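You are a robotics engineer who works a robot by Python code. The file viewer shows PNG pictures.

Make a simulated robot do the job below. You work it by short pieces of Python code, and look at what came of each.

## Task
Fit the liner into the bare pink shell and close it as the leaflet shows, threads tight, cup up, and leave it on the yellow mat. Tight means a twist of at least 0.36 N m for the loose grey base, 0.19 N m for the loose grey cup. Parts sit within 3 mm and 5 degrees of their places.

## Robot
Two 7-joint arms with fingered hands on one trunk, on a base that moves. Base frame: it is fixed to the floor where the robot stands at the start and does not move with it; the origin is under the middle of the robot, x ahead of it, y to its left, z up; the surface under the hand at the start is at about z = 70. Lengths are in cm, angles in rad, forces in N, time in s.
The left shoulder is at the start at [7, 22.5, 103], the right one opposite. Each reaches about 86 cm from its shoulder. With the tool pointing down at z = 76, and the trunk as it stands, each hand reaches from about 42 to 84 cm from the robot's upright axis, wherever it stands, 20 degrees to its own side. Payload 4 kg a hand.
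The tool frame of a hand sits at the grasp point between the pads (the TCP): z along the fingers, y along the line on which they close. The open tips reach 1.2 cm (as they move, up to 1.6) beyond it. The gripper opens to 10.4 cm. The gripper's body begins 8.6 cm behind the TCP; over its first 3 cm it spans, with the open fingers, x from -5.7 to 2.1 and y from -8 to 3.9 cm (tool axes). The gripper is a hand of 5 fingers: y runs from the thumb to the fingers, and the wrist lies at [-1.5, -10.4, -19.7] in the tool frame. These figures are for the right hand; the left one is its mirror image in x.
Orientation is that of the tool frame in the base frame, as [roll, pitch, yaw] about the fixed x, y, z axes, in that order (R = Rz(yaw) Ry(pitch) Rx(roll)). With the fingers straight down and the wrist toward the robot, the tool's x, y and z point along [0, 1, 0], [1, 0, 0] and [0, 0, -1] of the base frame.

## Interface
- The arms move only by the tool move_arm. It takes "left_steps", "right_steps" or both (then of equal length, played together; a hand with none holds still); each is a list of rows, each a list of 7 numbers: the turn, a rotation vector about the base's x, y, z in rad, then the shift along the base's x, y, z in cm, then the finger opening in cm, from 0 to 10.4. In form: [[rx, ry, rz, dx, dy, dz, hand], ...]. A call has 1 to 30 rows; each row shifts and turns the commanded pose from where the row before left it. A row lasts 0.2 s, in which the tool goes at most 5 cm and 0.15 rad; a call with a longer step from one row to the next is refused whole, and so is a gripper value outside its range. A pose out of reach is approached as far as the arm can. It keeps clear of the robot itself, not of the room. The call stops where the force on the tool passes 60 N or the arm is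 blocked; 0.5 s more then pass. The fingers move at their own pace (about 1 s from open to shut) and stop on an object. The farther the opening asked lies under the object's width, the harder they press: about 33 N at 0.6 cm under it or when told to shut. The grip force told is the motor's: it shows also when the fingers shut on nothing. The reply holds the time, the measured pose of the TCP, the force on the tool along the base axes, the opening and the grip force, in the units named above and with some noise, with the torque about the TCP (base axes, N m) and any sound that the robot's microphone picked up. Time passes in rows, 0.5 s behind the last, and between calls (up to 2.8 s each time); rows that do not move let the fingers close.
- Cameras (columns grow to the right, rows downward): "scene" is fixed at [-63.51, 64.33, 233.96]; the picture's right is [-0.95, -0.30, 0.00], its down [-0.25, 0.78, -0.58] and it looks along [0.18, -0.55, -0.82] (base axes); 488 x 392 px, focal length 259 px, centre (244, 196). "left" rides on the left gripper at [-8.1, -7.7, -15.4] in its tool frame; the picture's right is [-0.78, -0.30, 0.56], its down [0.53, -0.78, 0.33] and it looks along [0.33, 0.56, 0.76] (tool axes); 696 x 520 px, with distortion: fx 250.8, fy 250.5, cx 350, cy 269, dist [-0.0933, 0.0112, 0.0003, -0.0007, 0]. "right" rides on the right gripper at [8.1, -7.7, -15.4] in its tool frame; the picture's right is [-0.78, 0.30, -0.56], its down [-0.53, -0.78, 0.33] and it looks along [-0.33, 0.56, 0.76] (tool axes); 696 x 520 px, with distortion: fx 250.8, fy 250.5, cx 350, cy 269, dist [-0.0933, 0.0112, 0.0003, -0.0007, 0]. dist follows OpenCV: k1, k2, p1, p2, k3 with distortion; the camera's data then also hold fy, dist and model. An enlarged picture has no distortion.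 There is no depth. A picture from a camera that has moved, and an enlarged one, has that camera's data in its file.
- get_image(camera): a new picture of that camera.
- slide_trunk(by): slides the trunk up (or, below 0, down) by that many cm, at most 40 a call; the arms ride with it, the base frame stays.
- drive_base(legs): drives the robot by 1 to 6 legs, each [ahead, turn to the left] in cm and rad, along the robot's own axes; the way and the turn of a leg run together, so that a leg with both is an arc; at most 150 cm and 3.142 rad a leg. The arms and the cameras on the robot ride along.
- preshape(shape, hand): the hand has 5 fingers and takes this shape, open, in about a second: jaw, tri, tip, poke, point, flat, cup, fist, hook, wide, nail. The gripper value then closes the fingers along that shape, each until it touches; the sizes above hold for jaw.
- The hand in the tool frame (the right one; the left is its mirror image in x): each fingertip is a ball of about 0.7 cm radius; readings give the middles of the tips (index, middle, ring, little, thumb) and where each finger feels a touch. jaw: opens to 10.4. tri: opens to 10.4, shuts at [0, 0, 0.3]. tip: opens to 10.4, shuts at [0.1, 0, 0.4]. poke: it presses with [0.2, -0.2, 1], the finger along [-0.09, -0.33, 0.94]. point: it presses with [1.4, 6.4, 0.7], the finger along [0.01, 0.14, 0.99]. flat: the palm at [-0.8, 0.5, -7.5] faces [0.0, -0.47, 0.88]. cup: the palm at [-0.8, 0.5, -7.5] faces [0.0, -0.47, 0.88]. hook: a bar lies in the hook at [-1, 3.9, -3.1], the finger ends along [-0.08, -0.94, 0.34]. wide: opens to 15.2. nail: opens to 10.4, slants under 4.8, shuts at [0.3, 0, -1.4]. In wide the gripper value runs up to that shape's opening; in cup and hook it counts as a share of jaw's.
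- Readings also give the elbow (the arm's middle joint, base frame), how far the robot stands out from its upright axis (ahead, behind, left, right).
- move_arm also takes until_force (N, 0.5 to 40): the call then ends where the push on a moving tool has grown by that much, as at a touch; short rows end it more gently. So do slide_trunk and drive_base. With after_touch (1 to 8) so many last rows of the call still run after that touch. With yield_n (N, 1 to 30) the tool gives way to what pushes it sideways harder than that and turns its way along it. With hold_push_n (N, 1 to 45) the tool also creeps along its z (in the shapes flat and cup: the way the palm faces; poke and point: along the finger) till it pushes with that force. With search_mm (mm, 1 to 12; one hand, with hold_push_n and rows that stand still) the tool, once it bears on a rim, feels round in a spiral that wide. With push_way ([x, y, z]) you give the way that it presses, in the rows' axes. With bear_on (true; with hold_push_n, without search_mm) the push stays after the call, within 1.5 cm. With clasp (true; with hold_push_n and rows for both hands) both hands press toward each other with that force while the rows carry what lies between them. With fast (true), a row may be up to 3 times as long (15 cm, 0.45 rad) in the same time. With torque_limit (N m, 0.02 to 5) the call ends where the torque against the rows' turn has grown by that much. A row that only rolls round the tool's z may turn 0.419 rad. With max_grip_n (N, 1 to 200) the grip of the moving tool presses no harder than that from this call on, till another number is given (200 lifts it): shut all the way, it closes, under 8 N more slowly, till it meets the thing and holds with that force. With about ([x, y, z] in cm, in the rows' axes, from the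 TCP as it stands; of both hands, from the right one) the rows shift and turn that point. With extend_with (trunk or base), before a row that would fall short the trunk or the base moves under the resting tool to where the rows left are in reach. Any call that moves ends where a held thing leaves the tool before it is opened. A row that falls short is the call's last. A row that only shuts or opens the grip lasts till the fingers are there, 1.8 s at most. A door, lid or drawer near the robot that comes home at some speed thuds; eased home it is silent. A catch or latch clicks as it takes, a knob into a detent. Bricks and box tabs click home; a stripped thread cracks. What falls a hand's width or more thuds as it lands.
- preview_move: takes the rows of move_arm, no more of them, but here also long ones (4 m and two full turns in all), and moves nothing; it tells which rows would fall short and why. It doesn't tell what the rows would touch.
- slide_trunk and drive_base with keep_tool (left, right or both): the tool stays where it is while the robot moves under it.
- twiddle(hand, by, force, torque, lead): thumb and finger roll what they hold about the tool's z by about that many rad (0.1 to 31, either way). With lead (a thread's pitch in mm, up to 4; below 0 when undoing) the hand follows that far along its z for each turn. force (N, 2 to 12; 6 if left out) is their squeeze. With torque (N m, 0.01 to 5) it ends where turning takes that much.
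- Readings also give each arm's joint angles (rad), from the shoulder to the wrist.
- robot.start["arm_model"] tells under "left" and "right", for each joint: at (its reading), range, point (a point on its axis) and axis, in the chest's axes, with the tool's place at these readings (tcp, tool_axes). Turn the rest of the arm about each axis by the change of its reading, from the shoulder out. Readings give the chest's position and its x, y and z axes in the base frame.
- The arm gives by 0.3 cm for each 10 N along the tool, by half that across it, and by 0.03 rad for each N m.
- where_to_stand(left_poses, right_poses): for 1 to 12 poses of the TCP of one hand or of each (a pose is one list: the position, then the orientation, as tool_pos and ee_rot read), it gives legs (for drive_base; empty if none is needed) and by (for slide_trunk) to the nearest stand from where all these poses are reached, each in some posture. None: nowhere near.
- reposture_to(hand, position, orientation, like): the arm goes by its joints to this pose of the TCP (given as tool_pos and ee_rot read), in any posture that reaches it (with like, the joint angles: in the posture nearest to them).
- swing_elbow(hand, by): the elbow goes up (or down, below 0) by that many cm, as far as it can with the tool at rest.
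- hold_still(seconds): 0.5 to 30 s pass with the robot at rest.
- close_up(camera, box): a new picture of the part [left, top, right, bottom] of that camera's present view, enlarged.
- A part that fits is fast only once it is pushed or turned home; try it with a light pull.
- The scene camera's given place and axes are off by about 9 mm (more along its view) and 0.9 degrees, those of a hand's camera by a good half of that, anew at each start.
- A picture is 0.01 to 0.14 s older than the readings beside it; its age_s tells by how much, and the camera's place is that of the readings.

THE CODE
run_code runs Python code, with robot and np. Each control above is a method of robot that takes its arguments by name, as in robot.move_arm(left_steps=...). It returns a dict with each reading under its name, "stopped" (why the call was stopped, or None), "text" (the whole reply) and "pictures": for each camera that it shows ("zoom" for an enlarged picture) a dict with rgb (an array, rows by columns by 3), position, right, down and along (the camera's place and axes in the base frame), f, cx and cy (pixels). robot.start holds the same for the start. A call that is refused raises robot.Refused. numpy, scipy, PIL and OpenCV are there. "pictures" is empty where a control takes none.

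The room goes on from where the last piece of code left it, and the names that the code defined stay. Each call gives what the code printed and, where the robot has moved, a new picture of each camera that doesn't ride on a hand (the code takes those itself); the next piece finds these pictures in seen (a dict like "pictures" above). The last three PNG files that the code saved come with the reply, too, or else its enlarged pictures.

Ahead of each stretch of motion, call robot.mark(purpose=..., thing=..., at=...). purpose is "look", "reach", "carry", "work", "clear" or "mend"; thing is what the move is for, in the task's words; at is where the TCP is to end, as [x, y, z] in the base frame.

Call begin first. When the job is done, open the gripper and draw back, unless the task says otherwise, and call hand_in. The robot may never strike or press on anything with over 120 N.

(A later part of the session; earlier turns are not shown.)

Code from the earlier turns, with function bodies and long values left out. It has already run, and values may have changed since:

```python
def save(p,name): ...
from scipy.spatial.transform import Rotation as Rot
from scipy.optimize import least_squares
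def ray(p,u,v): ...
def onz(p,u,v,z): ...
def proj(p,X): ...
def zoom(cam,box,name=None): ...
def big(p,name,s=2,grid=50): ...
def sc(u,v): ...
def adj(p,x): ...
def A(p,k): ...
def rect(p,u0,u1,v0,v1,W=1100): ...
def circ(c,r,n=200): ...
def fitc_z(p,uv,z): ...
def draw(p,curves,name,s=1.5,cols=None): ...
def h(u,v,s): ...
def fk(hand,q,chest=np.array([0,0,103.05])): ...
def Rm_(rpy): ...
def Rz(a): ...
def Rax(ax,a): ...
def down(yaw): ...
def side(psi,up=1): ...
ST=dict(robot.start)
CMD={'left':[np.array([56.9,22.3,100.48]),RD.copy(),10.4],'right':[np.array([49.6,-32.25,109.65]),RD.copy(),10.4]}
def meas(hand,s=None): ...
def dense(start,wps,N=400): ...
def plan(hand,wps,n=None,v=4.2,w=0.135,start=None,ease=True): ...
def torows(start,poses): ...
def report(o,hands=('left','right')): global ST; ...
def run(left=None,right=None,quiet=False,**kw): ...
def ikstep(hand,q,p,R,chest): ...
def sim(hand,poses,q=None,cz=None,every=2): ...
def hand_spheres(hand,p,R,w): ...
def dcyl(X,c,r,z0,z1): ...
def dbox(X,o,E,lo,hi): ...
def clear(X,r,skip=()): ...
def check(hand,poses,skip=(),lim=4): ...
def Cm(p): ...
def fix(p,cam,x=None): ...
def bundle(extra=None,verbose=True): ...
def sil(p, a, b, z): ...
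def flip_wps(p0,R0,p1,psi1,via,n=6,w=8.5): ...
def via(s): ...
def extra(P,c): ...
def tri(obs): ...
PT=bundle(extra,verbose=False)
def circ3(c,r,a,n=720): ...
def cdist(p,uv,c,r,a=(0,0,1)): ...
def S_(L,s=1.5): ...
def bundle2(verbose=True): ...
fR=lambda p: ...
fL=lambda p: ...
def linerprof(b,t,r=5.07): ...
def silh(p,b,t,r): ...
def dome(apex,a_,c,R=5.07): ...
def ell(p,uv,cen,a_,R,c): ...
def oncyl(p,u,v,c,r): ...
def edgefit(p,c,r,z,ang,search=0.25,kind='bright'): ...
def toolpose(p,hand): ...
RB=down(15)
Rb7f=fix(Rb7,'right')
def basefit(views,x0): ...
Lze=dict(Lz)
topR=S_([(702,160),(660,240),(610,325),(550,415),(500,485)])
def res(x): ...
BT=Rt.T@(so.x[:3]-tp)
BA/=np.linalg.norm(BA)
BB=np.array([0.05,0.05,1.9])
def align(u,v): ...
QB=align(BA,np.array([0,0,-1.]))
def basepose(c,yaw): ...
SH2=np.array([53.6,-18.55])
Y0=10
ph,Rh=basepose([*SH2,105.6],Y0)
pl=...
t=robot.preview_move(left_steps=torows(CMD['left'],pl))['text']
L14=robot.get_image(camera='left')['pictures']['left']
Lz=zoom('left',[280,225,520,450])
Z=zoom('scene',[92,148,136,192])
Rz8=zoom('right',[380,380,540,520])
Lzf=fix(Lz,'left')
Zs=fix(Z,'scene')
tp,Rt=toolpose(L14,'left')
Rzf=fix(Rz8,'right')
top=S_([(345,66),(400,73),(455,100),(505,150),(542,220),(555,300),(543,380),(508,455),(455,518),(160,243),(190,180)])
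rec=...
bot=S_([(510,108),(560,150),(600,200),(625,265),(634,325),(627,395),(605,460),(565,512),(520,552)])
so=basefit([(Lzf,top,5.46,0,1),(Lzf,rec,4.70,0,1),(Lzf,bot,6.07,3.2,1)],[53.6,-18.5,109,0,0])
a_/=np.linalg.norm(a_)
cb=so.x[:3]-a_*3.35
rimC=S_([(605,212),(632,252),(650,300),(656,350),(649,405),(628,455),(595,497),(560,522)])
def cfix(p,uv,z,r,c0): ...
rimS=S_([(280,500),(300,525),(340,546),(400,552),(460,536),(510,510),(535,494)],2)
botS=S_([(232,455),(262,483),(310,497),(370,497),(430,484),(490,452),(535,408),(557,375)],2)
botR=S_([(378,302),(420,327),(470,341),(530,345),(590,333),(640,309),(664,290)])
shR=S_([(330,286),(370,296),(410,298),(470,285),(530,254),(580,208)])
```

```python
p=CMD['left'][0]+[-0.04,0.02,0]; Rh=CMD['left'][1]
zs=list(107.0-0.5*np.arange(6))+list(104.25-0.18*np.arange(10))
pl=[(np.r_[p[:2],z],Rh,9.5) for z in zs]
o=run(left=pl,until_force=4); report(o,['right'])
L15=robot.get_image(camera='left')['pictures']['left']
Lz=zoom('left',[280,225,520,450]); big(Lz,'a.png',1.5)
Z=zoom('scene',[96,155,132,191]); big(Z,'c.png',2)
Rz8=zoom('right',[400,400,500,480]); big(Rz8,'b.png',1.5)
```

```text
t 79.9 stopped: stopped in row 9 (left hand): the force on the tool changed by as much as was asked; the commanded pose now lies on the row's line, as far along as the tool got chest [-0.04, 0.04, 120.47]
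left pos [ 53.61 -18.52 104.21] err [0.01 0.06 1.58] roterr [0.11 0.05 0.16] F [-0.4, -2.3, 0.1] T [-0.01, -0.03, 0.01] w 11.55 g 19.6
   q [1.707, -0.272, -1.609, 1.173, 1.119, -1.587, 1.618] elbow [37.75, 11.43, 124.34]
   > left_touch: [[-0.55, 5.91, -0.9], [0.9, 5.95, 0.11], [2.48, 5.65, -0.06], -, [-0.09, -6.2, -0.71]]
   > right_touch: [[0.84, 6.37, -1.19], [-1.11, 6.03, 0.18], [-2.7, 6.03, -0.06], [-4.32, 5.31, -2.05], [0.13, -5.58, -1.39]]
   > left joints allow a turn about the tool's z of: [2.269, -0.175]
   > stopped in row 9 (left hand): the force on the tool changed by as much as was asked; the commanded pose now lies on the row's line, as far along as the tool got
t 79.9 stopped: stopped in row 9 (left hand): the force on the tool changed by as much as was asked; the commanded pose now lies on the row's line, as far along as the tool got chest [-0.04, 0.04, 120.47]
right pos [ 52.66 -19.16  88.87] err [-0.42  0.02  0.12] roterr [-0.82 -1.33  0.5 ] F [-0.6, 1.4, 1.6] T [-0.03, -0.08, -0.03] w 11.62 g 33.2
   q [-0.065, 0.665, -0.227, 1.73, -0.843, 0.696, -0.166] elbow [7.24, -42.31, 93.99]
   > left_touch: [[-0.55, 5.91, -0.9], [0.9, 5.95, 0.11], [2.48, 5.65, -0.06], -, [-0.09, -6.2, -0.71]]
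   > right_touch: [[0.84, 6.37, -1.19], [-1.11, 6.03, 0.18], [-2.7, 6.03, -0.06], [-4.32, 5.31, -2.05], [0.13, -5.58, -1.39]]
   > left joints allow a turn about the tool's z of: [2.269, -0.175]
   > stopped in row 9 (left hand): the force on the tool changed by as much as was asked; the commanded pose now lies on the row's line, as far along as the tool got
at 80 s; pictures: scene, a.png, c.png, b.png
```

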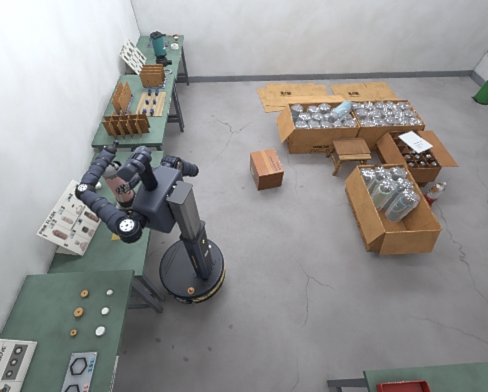

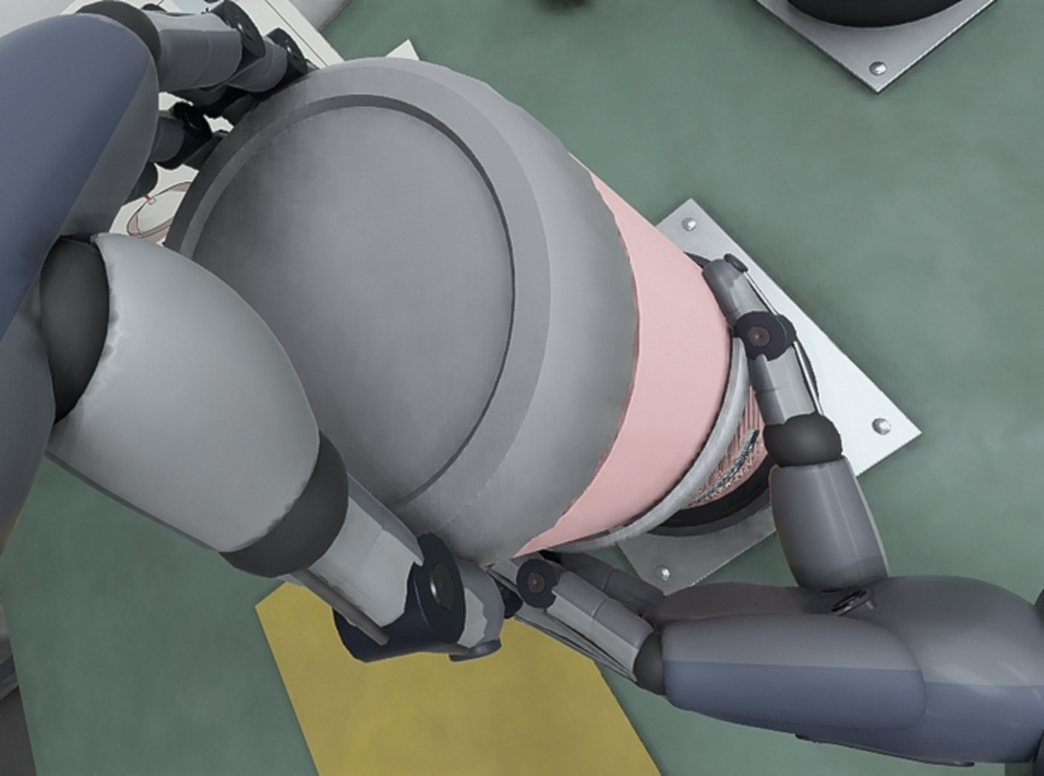

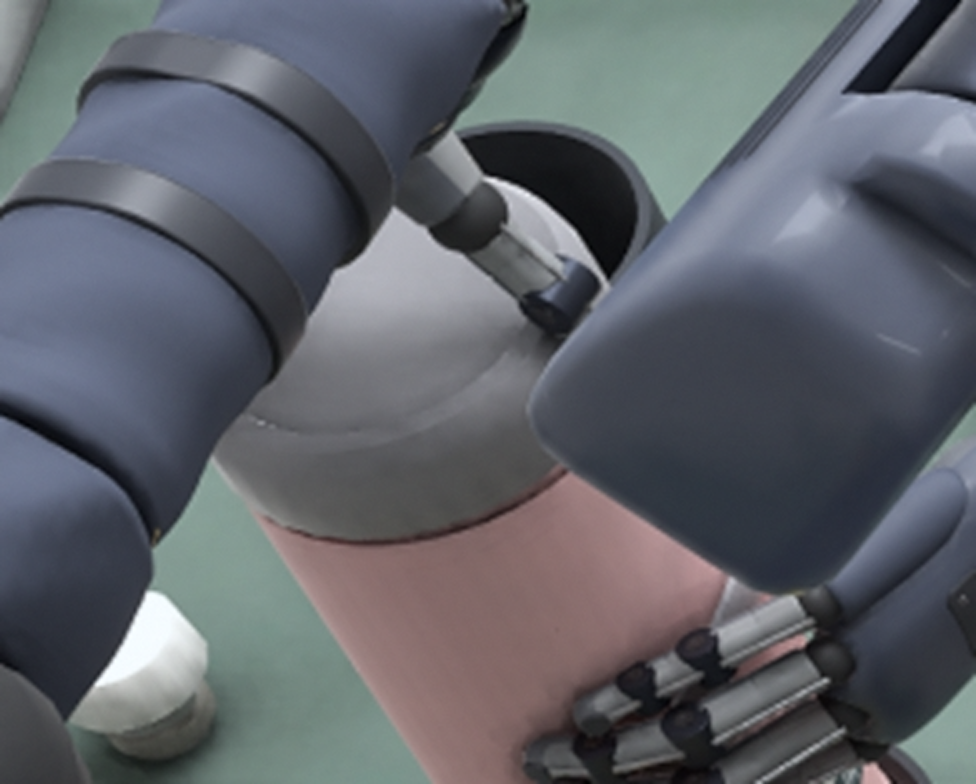

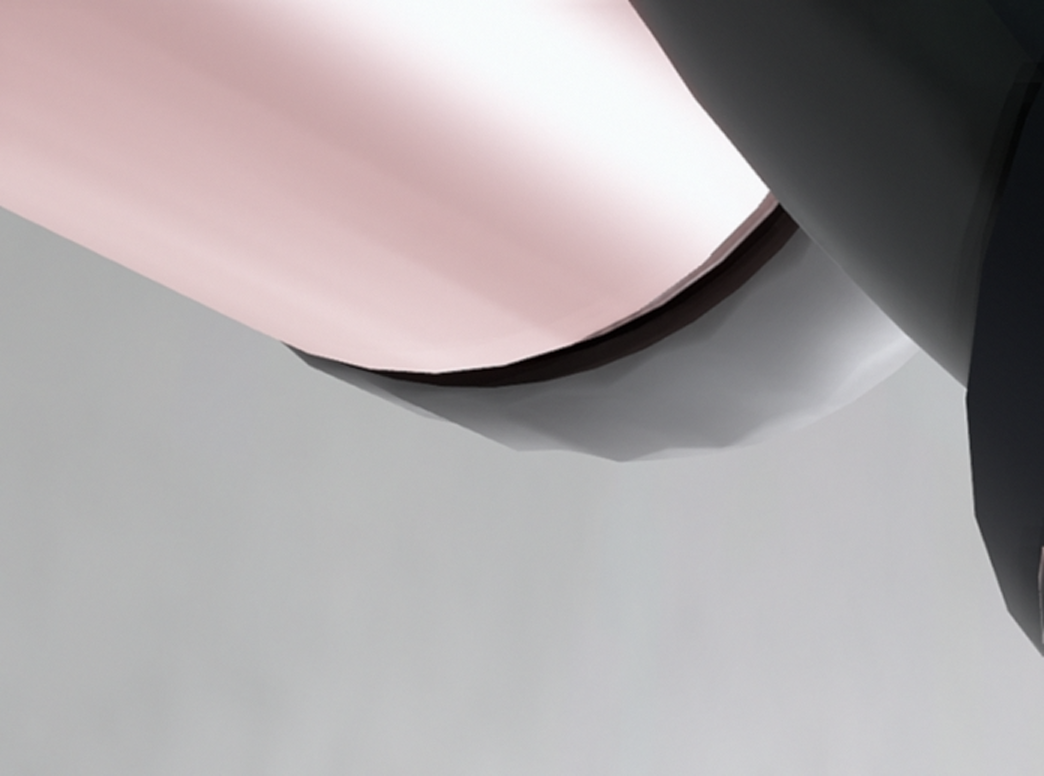

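```python
robot.mark(purpose='work',thing='grey base',at=[53.6,-18.6,103.4])
CMD['left'][0]=np.array([53.58,-18.68,104.08]); CMD['left'][1]=Rh
def turnposes(hand,c,deg,w,step=0.14,lead=2,ease=True):
    p,R=CMD[hand][0].copy(),CMD[hand][1].copy(); tot=np.radians(abs(deg)); n=int(np.ceil(tot/step+(1.0 if ease else 0)))
    k=np.ones(n)
    if ease and n>3: k[0]=0.5;k[-1]=0.5
    out=[(p,R,w)]*lead
    for u in np.cumsum(k)/k.sum():
        Q=Rz(deg*u); out.append((np.r_[c+(Q@np.r_[p[:2]-c,0])[:2],p[2]],Q@R,w))
    return out
cB=(CMD['left'][0]+Rh@BB)[:2]; print(cB)
pl=turnposes('left',cB,-122,9.5,lead=3)
t=robot.preview_move(left_steps=torows(CMD['left'],pl))['text']; print(t); sim('left',pl,every=6)
assert 'every row is in reach' in t
o=run(left=pl,hold_push_n=4,torque_limit=0.25,max_grip_n=10); report(o,['right'])
L15=robot.get_image(camera='left')['pictures']['left']
Lz=zoom('left',[280,225,520,450]); big(Lz,'a.png',1.5)
Z=zoom('scene',[96,155,132,191]); big(Z,'c.png',2)
Rz8=zoom('right',[400,400,500,480]); big(Rz8,'b.png',1.5)
```

```text
[ 53.54 -18.63]
every row is in reach
left fingertips at the last pose, as now bent (base frame): [[50.5, -24.1, 104.0], [52.0, -24.7, 103.8], [53.6, -25.1, 103.9], [55.3, -25.4, 105.9], [55.8, -12.3, 104.7]]
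0 tcp [ 53.58 -18.68 104.08] q [ 1.7  -0.28 -1.61  1.17  1.12 -1.58  1.62] elb [ 37.9   11.51 124.56] wr [ 43.88 -18.96 124.23] e 0.000
6 tcp [ 53.55 -18.69 104.08] q [ 1.69 -0.14 -1.59  1.32  1.12 -1.34  1.23] elb [ 39.18  15.96 124.18] wr [ 44.75 -14.59 124.23] e 0.000
12 tcp [ 53.5  -18.68 104.08] q [ 1.59 -0.03 -1.48  1.27  1.43 -1.07  0.23] elb [ 39.91  19.61 121.35] wr [ 50.3   -9.52 124.23] e 0.000
18 tcp [ 53.47 -18.64 104.08] q [ 1.52 -0.19 -1.3   0.81  1.82 -1.36 -0.93] elb [ 39.01  14.33 119.52] wr [ 57.8   -9.95 124.23] e 0.000
19 tcp [ 53.47 -18.63 104.08] q [ 1.53 -0.22 -1.29  0.75  1.84 -1.4  -1.02] elb [ 38.76  13.41 119.69] wr [ 58.37 -10.25 124.23] e 0.000
t 84.3 stopped: None chest [-0.07, 0.09, 120.47]
left pos [ 53.53 -18.45 104.05] err [ 0.06  0.18 -0.03] roterr [-0.62  0.06  0.  ] F [-2.2, -2.1, 3.5] T [-0.35, 0.12, 0.07] w 11.84 g 9.8
   q [1.496, -0.213, -1.23, 0.77, 1.773, -1.422, -1.005] elbow [38.63, 13.67, 118.73]
   > left_touch: [[-0.7, 5.81, -0.99], [0.84, 5.92, 0.07], -, -, [-0.16, -6.15, -0.69]]
   > right_touch: [[0.81, 6.28, -1.18], [-0.98, 6.12, 0.17], [-2.68, 5.94, 0.05], [-4.25, 5.3, -1.98], [0.24, -5.58, -1.41]]
   > left joints allow a turn about the tool's z of: [0.175, -2.269]
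t 84.3 stopped: None chest [-0.07, 0.09, 120.47]
right pos [ 52.56 -19.1   88.97] err [-0.52  0.08  0.22] roterr [-0.9  -1.48  0.5 ] F [-1.2, 0.8, 0.7] T [-0.08, -0.12, 0.01] w 11.62 g 32.8
   q [-0.065, 0.665, -0.227, 1.73, -0.843, 0.696, -0.168] elbow [7.24, -42.31, 93.99]
   > left_touch: [[-0.7, 5.81, -0.99], [0.84, 5.92, 0.07], -, -, [-0.16, -6.15, -0.69]]
   > right_touch: [[0.81, 6.28, -1.18], [-0.98, 6.12, 0.17], [-2.68, 5.94, 0.05], [-4.25, 5.3, -1.98], [0.24, -5.58, -1.41]]
   > left joints allow a turn about the tool's z of: [0.175, -2.269]
at 84 s; pictures: scene, a.png, c.png, b.png
```

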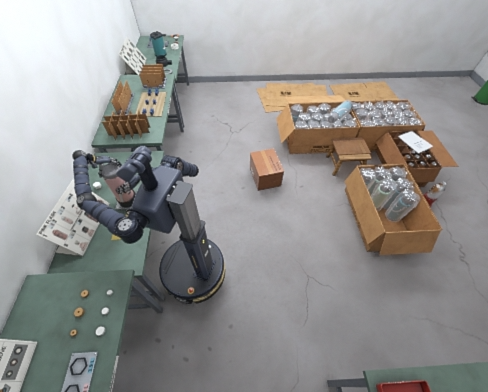

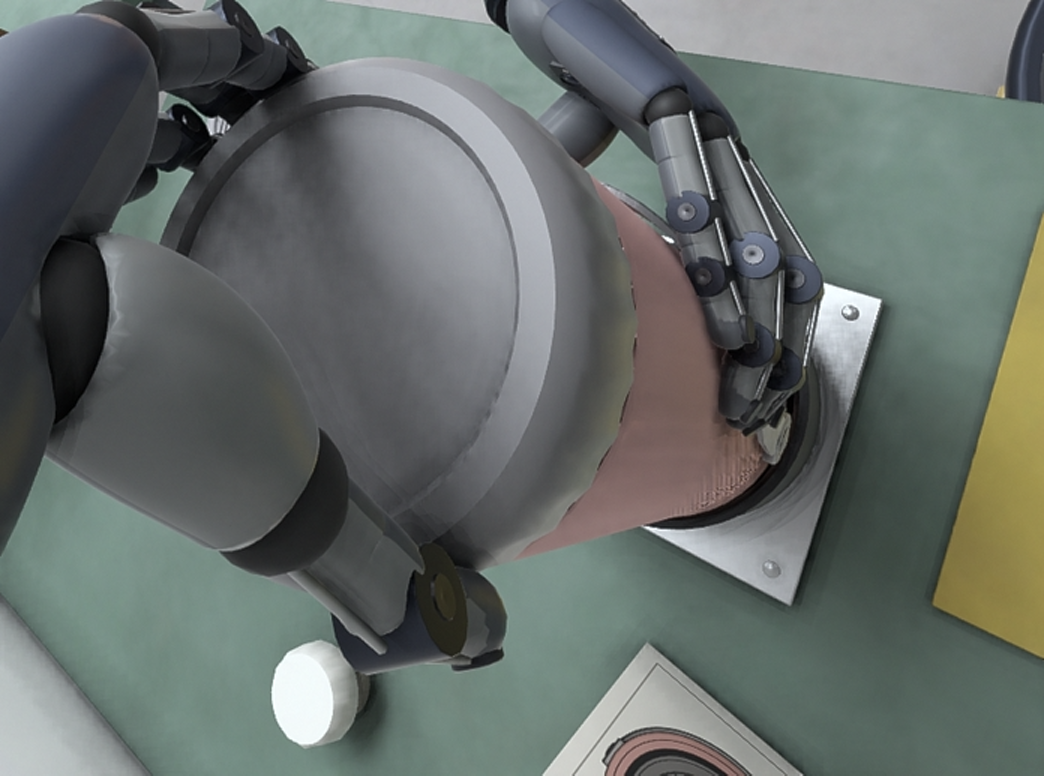

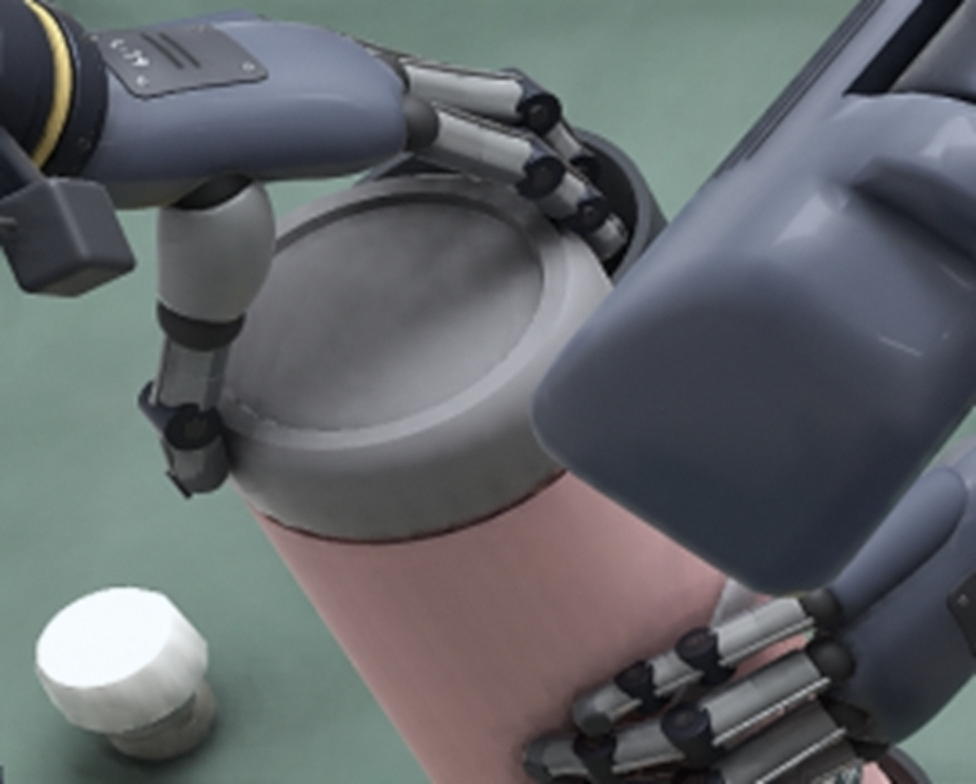

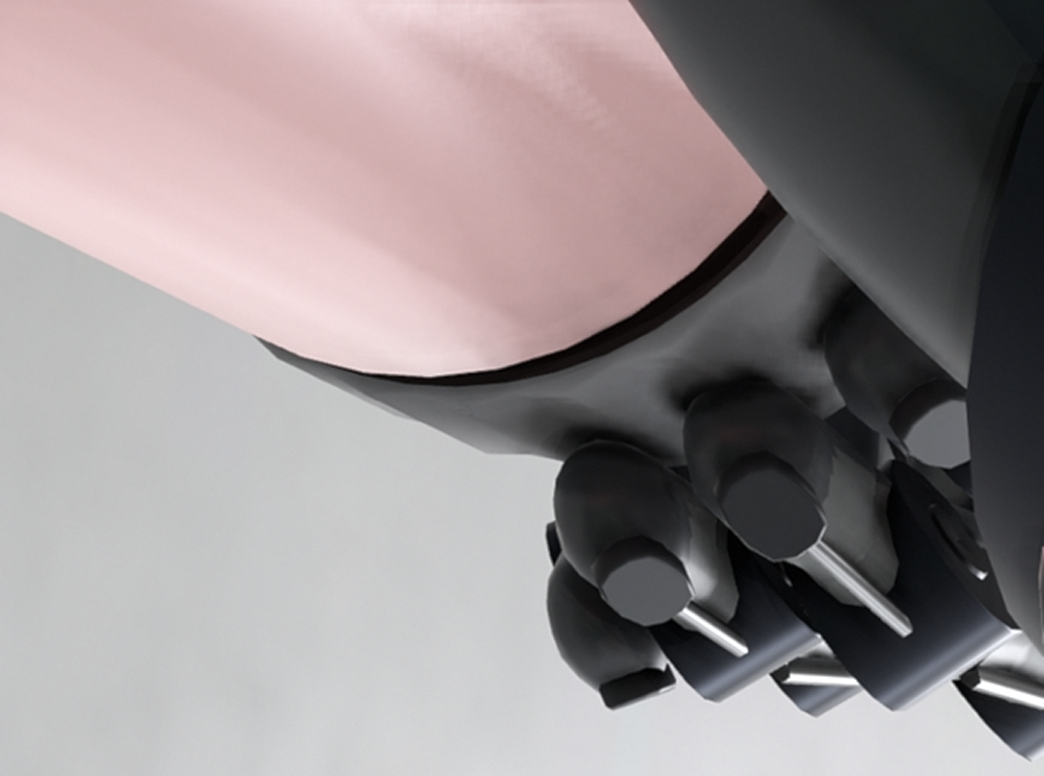

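```python
def yaw_of(R): return float(np.degrees(np.arctan2(R[1,1],R[0,1])))
def stroke(hand,c,z,y0,y1,wopen,wshut,step=0.14):
    p,R=CMD[hand][0].copy(),CMD[hand][1].copy(); ya=yaw_of(R); ya=y0-((y0-ya)%360)
    P=np.r_[c,z]; out=[(p,R,wopen),(P,down(ya+6),wopen)]
    n=int(np.ceil(np.radians(y0-ya-6)/0.405))
    for k in range(1,n+1): out.append((P,down(ya+6+(y0-ya-6)*k/n),wopen))
    out+=[(P,down(y0),wshut)]
    n=int(np.ceil(np.radians(y0-y1)/step+0.5)); k=np.ones(n); k[0]=0.5
    for u in np.cumsum(k)/k.sum(): out.append((P,down(y0+(y1-y0)*u),wshut))
    return out
def look():
    global Lz,Z,Rz8
    Lz=zoom('left',[280,225,520,450]); big(Lz,'a.png',1.5)
    Rz8=zoom('right',[400,400,500,480]); big(Rz8,'b.png',1.5)
    Z=zoom('scene',[96,155,132,191]); big(Z,'c.png',2)
CMD['left'][0][2]=ST['left_tool_pos'][2]-0.1
cB=np.array([53.48,-18.68])
pl=stroke('left',cB,103.9,12,-114,13.8,9.5); print(len(pl))
t=robot.preview_move(left_steps=torows(CMD['left'],pl))['text']; print(t)
assert 'every row is in reach' in t
o=run(left=pl,hold_push_n=4,torque_limit=0.25,max_grip_n=9); report(o,['right']); look()
```

```text
26
every row is in reach
left fingertips at the last pose, as now bent (base frame): [[50.3, -24.0, 103.9], [51.9, -24.7, 103.7], [53.5, -25.1, 103.8], [55.1, -25.4, 105.7], [56.2, -12.2, 104.1]]
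t 91.5 stopped: None chest [-0.05, 0.07, 120.47]
left pos [ 53.5  -18.46 104.07] err [0.02 0.22 0.17] roterr [-0.32  0.08  0.11] F [1.8, -1.5, 5.0] T [-0.05, 0.04, 0.05] w 11.66 g 9.0
   q [1.463, -0.234, -1.145, 0.723, 1.728, -1.466, -1.068] elbow [38.47, 13.1, 117.83]
   > left_touch: [[-0.53, 5.94, -0.9], [1.04, 5.82, 0.13], [2.44, 5.43, 0.05], -, [0.12, -6.11, -0.96]]
   > right_touch: [[0.77, 6.32, -1.27], [-1.11, 6.05, 0.15], [-2.69, 5.92, 0.02], [-4.3, 5.34, -2.05], [0.13, -5.6, -1.45]]
   > left joints allow a turn about the tool's z of: [0.175, -2.443]
t 91.5 stopped: None chest [-0.05, 0.07, 120.47]
right pos [ 52.54 -19.11  88.95] err [-0.54  0.07  0.2 ] roterr [-0.9  -1.48  0.5 ] F [-1.1, -0.4, 1.9] T [-0.01, -0.09, -0.02] w 11.61 g 33.1
   q [-0.066, 0.665, -0.225, 1.73, -0.843, 0.696, -0.169] elbow [7.24, -42.31, 93.99]
   > left_touch: [[-0.53, 5.94, -0.9], [1.04, 5.82, 0.13], [2.44, 5.43, 0.05], -, [0.12, -6.11, -0.96]]
   > right_touch: [[0.77, 6.32, -1.27], [-1.11, 6.05, 0.15], [-2.69, 5.92, 0.02], [-4.3, 5.34, -2.05], [0.13, -5.6, -1.45]]
   > left joints allow a turn about the tool's z of: [0.175, -2.443]
at 91 s; pictures: scene, a.png, b.png, c.png
```

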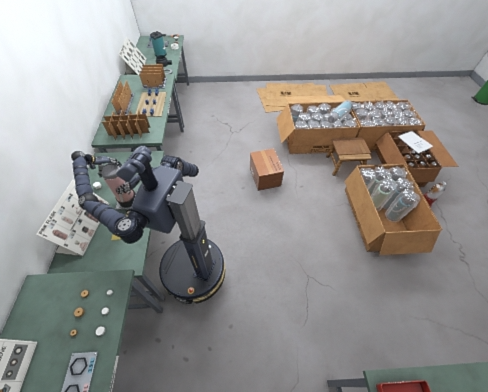

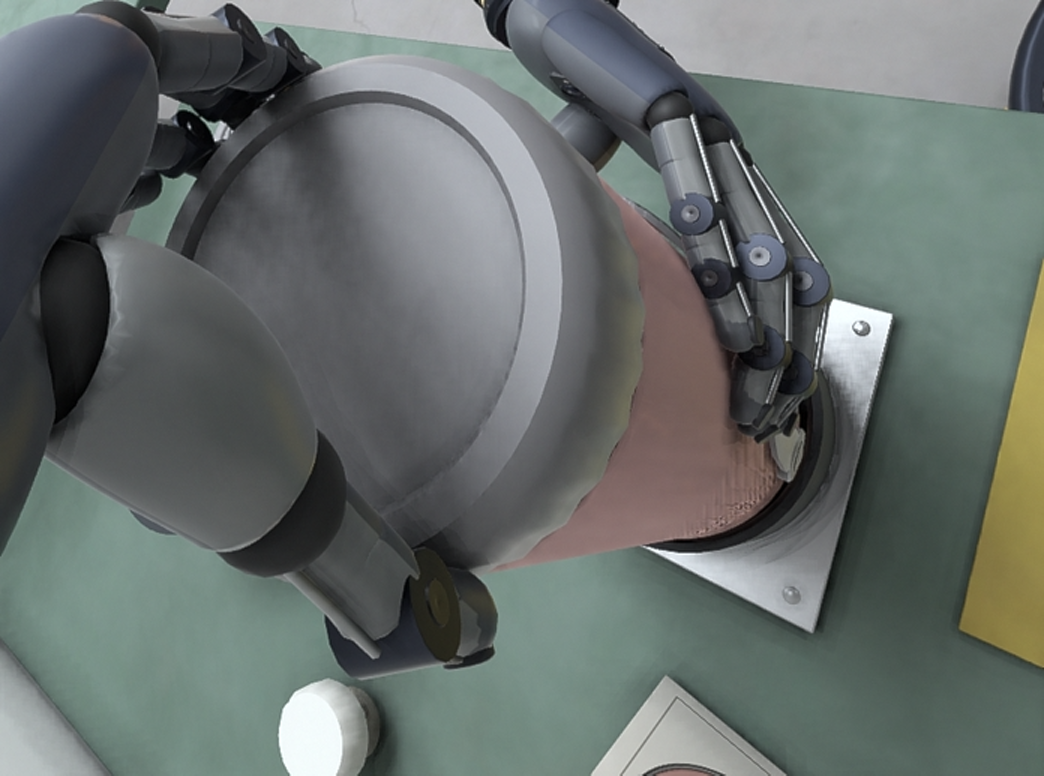

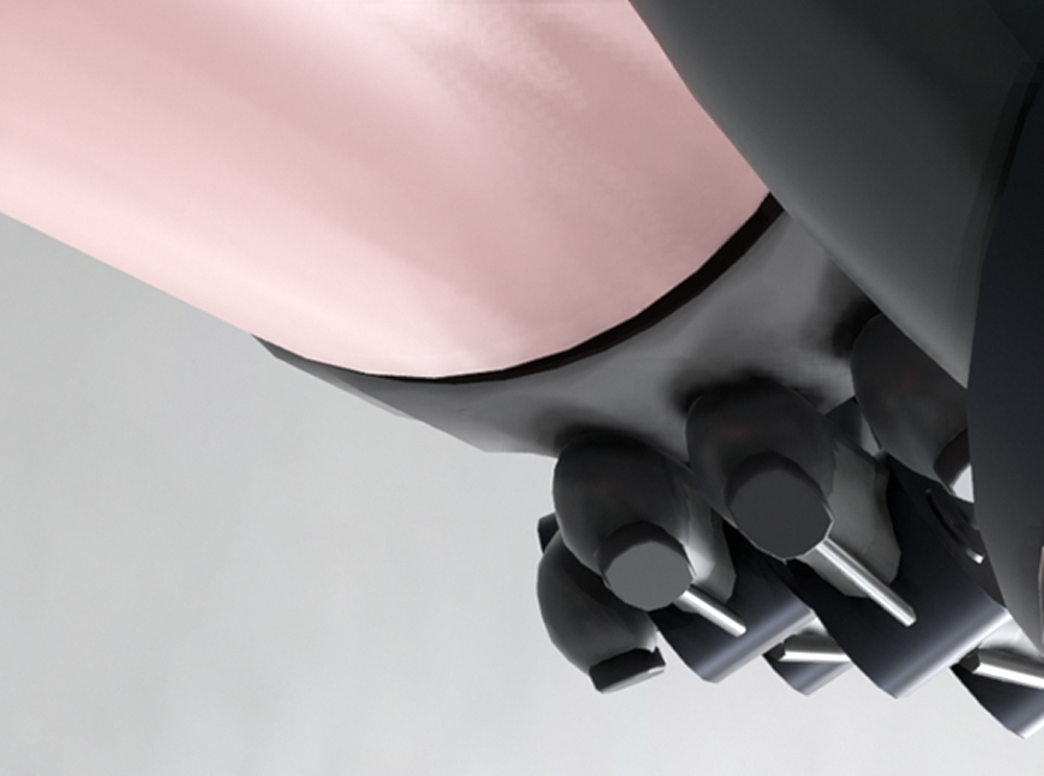

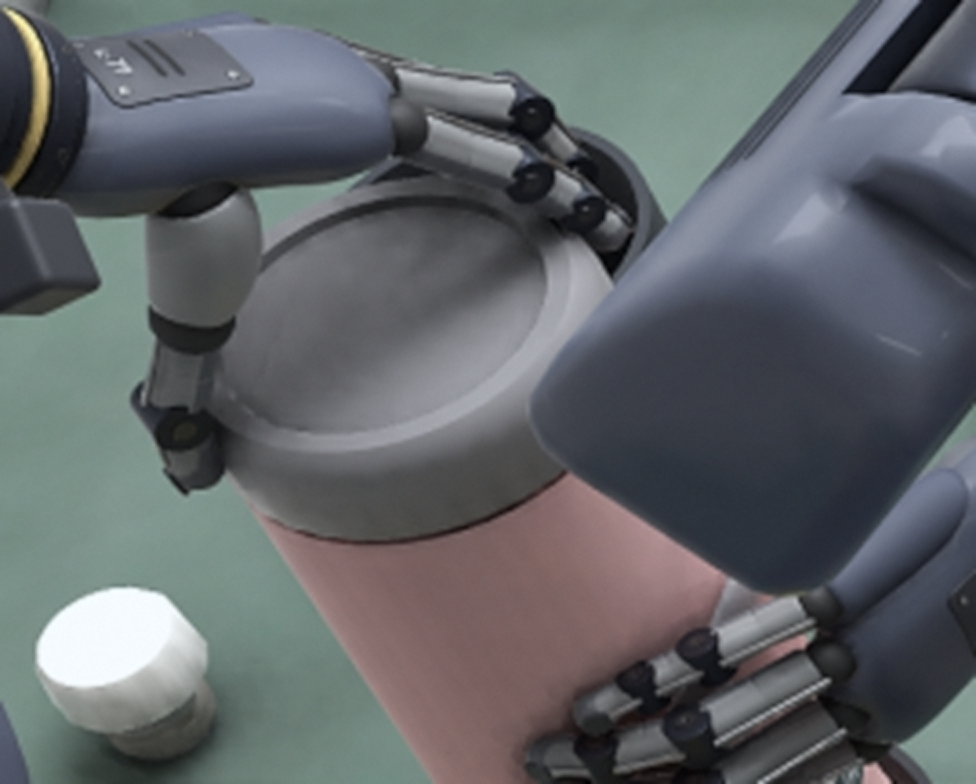

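```python
for i in range(2):
    CMD['left'][0][2]=ST['left_tool_pos'][2]-0.12
    pl=stroke('left',cB,CMD['left'][0][2]-0.12,12,-114,13.8,9.5)
    o=run(left=pl,hold_push_n=4,torque_limit=0.25,max_grip_n=9); print('right T',ST['right_wrist_torque'],'yaw',yaw_of(meas('left')[1]))
    if o['stopped'] or abs(ST['left_wrist_torque'][2])>0.17: break
look()
```

```text
t 98.8 stopped: None chest [-0.05, 0.02, 120.47]
left pos [ 53.52 -18.66 103.49] err [ 0.04  0.02 -0.34] roterr [-0.54  0.43 -0.18] F [3.7, -3.3, 5.6] T [-0.15, 0.08, 0.06] w 11.86 g 8.8
   q [1.435, -0.243, -1.089, 0.723, 1.67, -1.485, -1.072] elbow [38.3, 12.98, 117.19]
   > left_touch: [[-0.59, 5.77, -1.09], [0.96, 5.66, 0.06], [2.56, 5.34, 0.03], -, [-0.01, -6.08, -1.05]]
   > right_touch: [[0.75, 6.27, -1.21], [-1.13, 6.12, 0.19], [-2.85, 6.04, -0.01], [-4.23, 5.26, -1.97], [0.13, -5.64, -1.32]]
   > left joints allow a turn about the tool's z of: [0.175, -2.269]
right T [-0.16, -0.03, 0.0] yaw -114.17682623787073
t 105.8 stopped: None chest [-0.07, 0.05, 120.47]
left pos [ 53.35 -18.67 103.39] err [-0.13  0.01  0.14] roterr [-0.45  0.2  -0.29] F [0.9, -2.7, 4.0] T [-0.2, 0.16, 0.06] w 11.68 g 9.2
   q [1.414, -0.253, -1.042, 0.721, 1.614, -1.504, -1.077] elbow [38.26, 12.28, 116.46]
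   > left_touch: [[-0.69, 5.94, -1.23], [0.92, 5.81, 0.18], [2.52, 5.27, -0.01], -, [-0.04, -6.12, -1.36]]
   > right_touch: [[0.83, 6.34, -1.24], [-1.07, 6.06, 0.21], [-2.68, 5.88, 0.02], [-4.19, 5.28, -1.93], [0.09, -5.64, -1.33]]
   > left joints allow a turn about the tool's z of: [0.175, -2.269]
right T [-0.13, -0.11, 0.06] yaw -114.2934105135469
at 106 s; pictures: scene, a.png, b.png, c.png
```

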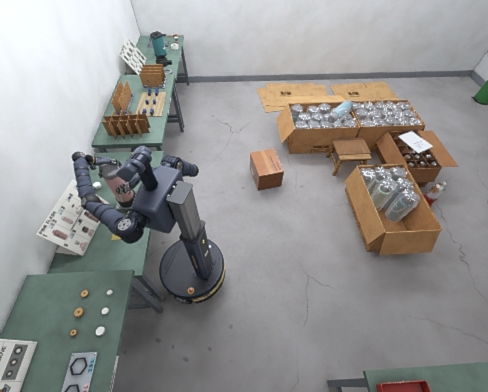

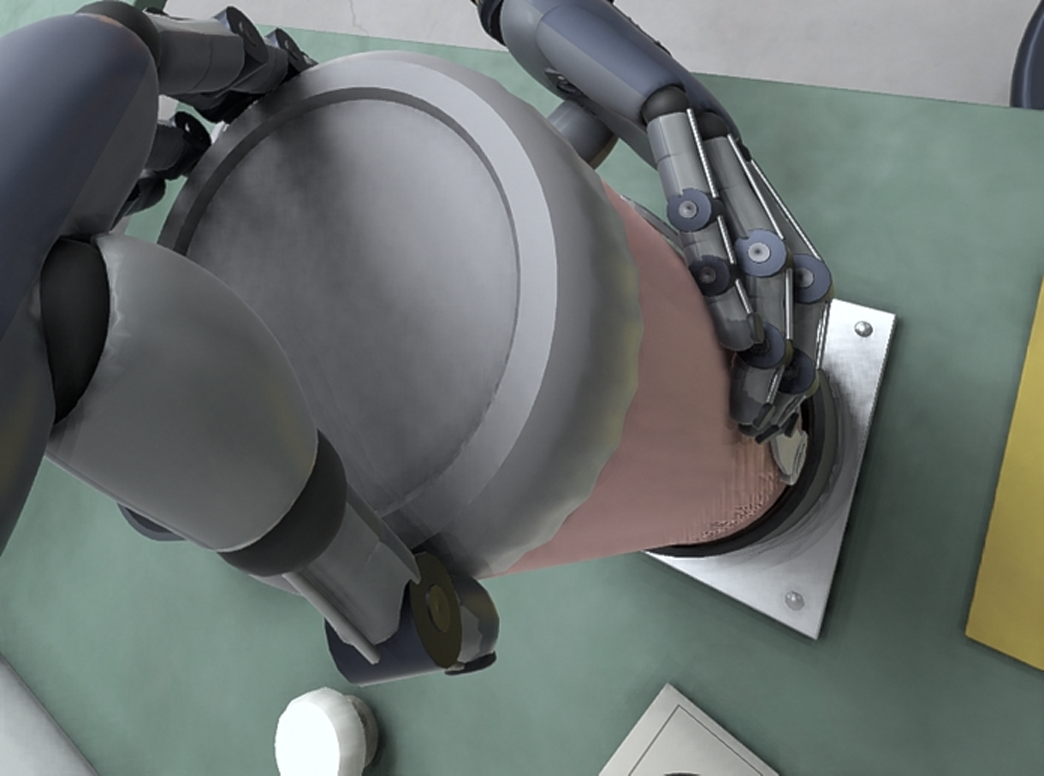

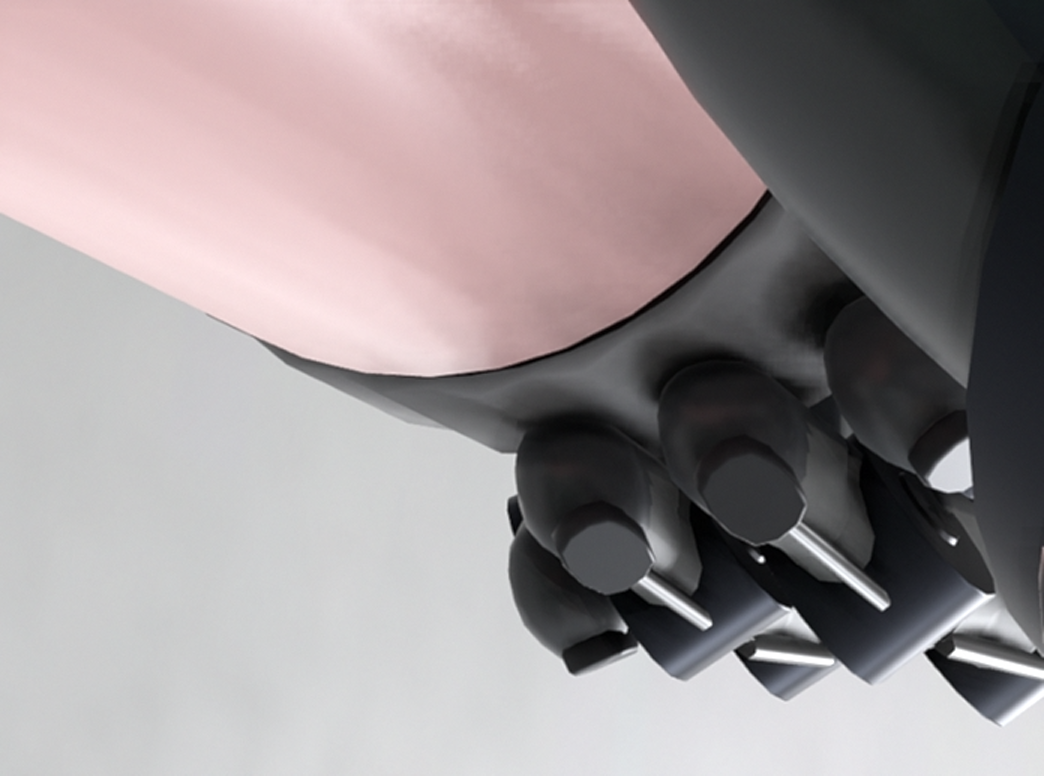

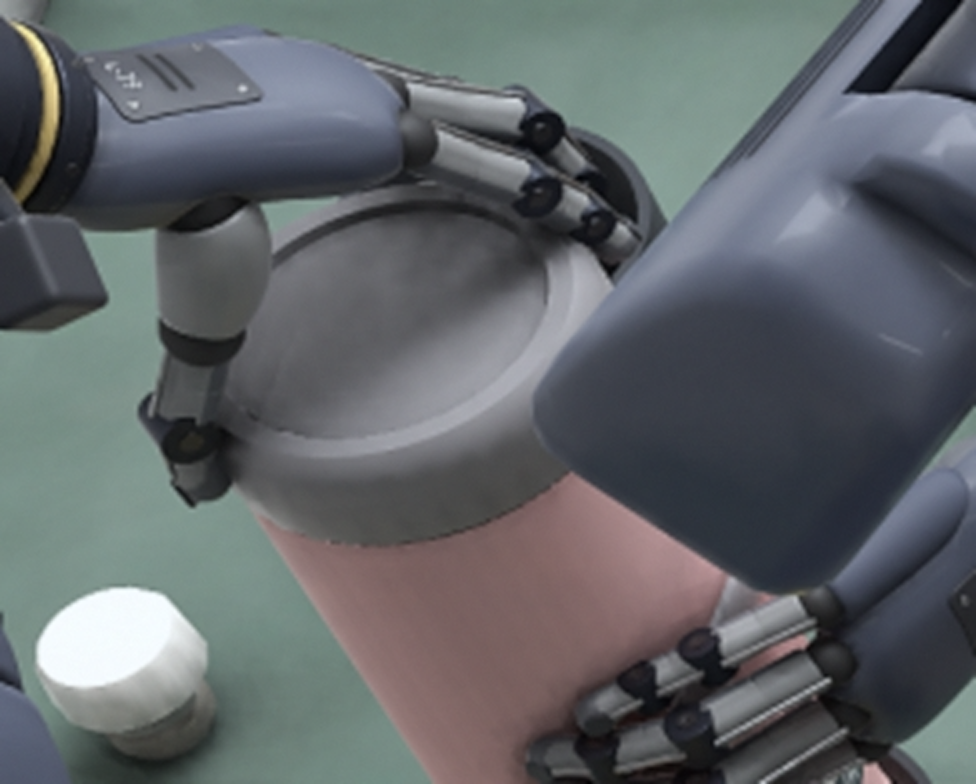

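```python
CMD['left'][0][2]=ST['left_tool_pos'][2]-0.12
cB=np.array([53.52,-18.76])
pl=stroke('left',cB,CMD['left'][0][2]+0.05,12,-78,13.8,9.5,step=0.08); print(len(pl))
o=run(left=pl,hold_push_n=3,torque_limit=0.25,max_grip_n=10); print('right T',ST['right_wrist_torque'],'yaw',yaw_of(meas('left')[1]))
look()
```

```text
30
t 113.8 stopped: None chest [-0.04, 0.07, 120.47]
left pos [ 53.69 -18.49 103.16] err [ 0.17  0.27 -0.16] roterr [-0.57  0.05 -0.02] F [3.0, -1.6, 2.4] T [-0.37, -0.07, 0.07] w 11.77 g 10.0
   q [1.316, -0.077, -1.094, 1.203, 1.274, -1.278, -0.218] elbow [38.92, 18.43, 113.09]
   > left_touch: [[-0.61, 5.89, -1.31], [1.0, 5.81, 0.29], [2.61, 5.44, -0.07], -, [0.03, -6.19, -1.28]]
   > right_touch: [[0.71, 6.3, -1.23], [-1.11, 6.08, 0.23], [-2.75, 5.91, 0.01], [-4.32, 5.21, -1.95], [0.14, -5.63, -1.37]]
   > left joints allow a turn about the tool's z of: [0.698, -1.571]
right T [-0.13, -0.08, -0.08] yaw -78.02353317796732
at 114 s; pictures: scene, a.png, b.png, c.png
```

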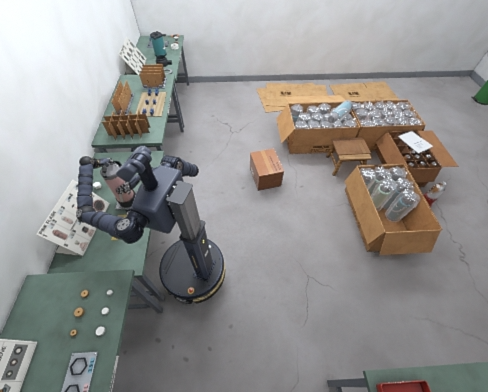

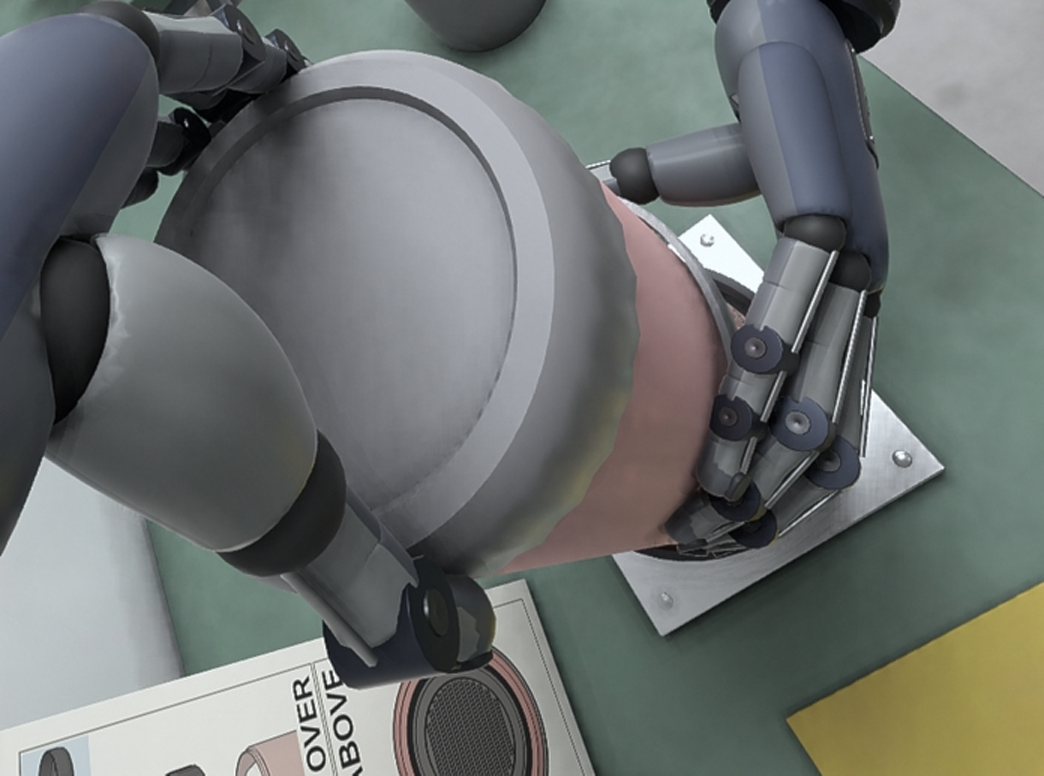

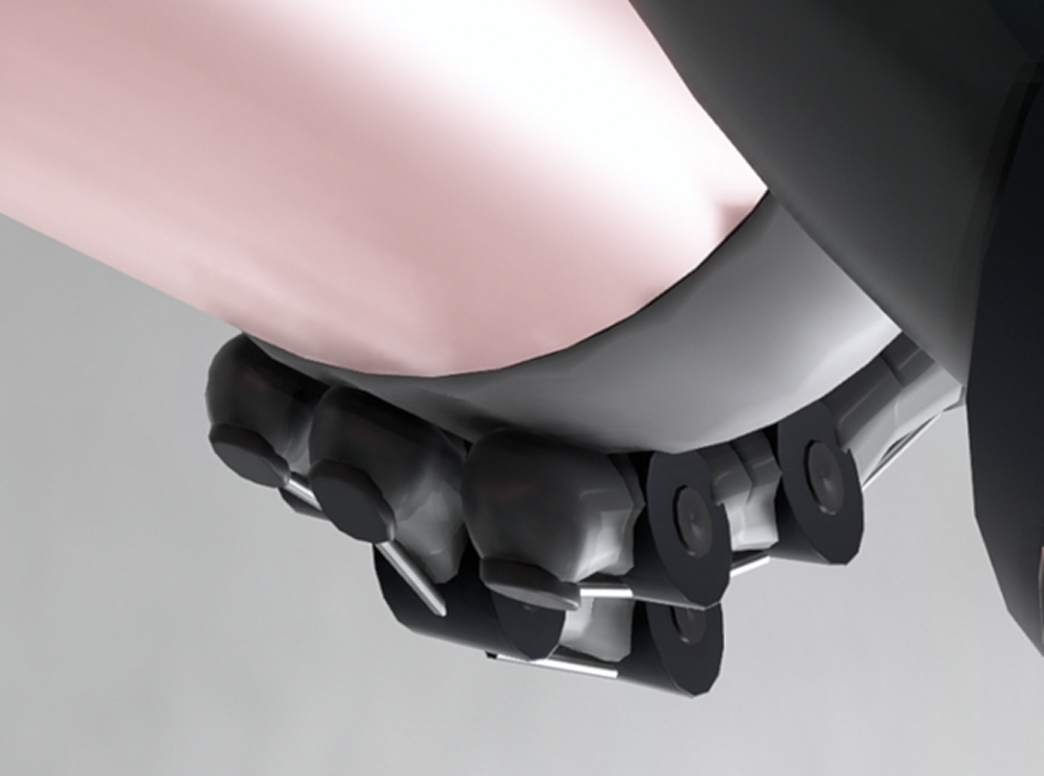

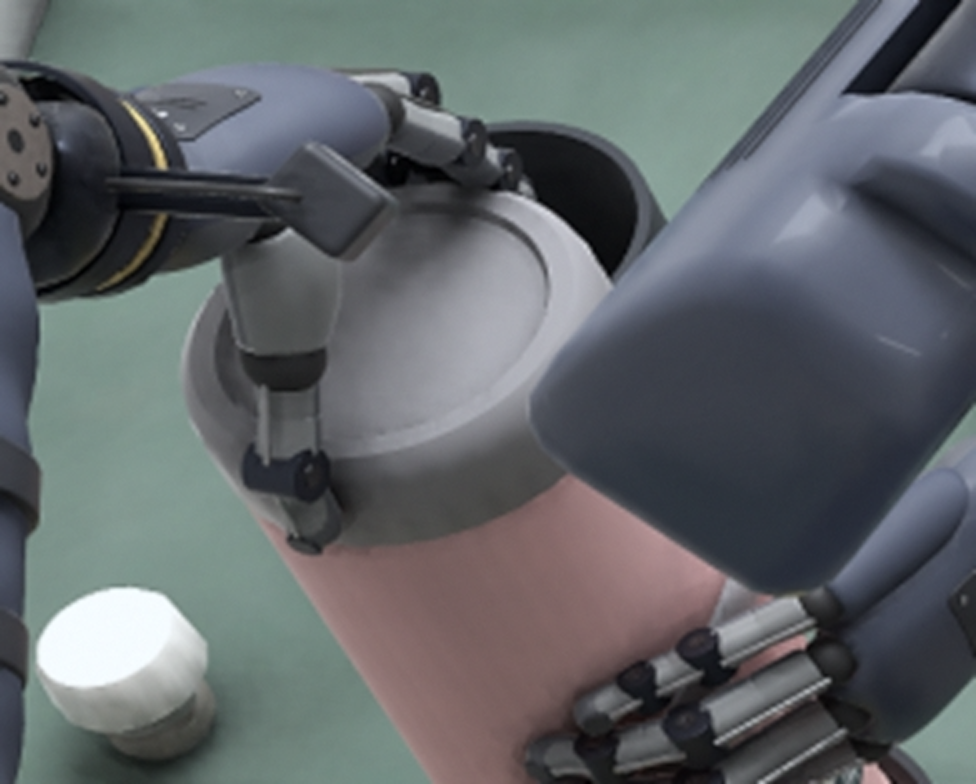

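```python
p=CMD['left'][0].copy()
pl=[(p,down(y),9.5) for y in np.linspace(-78,-116,11)[1:]]
o=run(left=pl,torque_limit=0.25); print('right T',ST['right_wrist_torque'],'yaw',yaw_of(meas('left')[1]))
look()
```

```text
t 116.2 stopped: None chest [-0.08, -0.1, 120.51]
left pos [ 53.64 -18.52 103.21] err [ 0.12  0.24 -0.11] roterr [-0.03  0.4   0.1 ] F [0.8, -0.1, 3.2] T [-0.18, 0.08, 0.08] w 11.63 g 9.9
   q [1.522, -0.236, -1.319, 0.672, 1.927, -1.419, -1.141] elbow [38.73, 13.01, 119.38]
   > left_touch: [[-0.59, 5.86, -1.19], [0.96, 5.82, 0.16], [2.6, 5.44, -0.23], -, [-0.05, -6.17, -1.26]]
   > right_touch: [[0.77, 6.25, -1.03], [-1.14, 6.14, 0.15], [-2.66, 5.89, -0.05], [-4.31, 5.34, -1.94], [0.07, -5.64, -1.35]]
   > left joints allow a turn about the tool's z of: [0.175, -2.443]
right T [-0.1, -0.1, 0.02] yaw -115.89645727868236
at 116 s; pictures: scene, a.png, b.png, c.png
```

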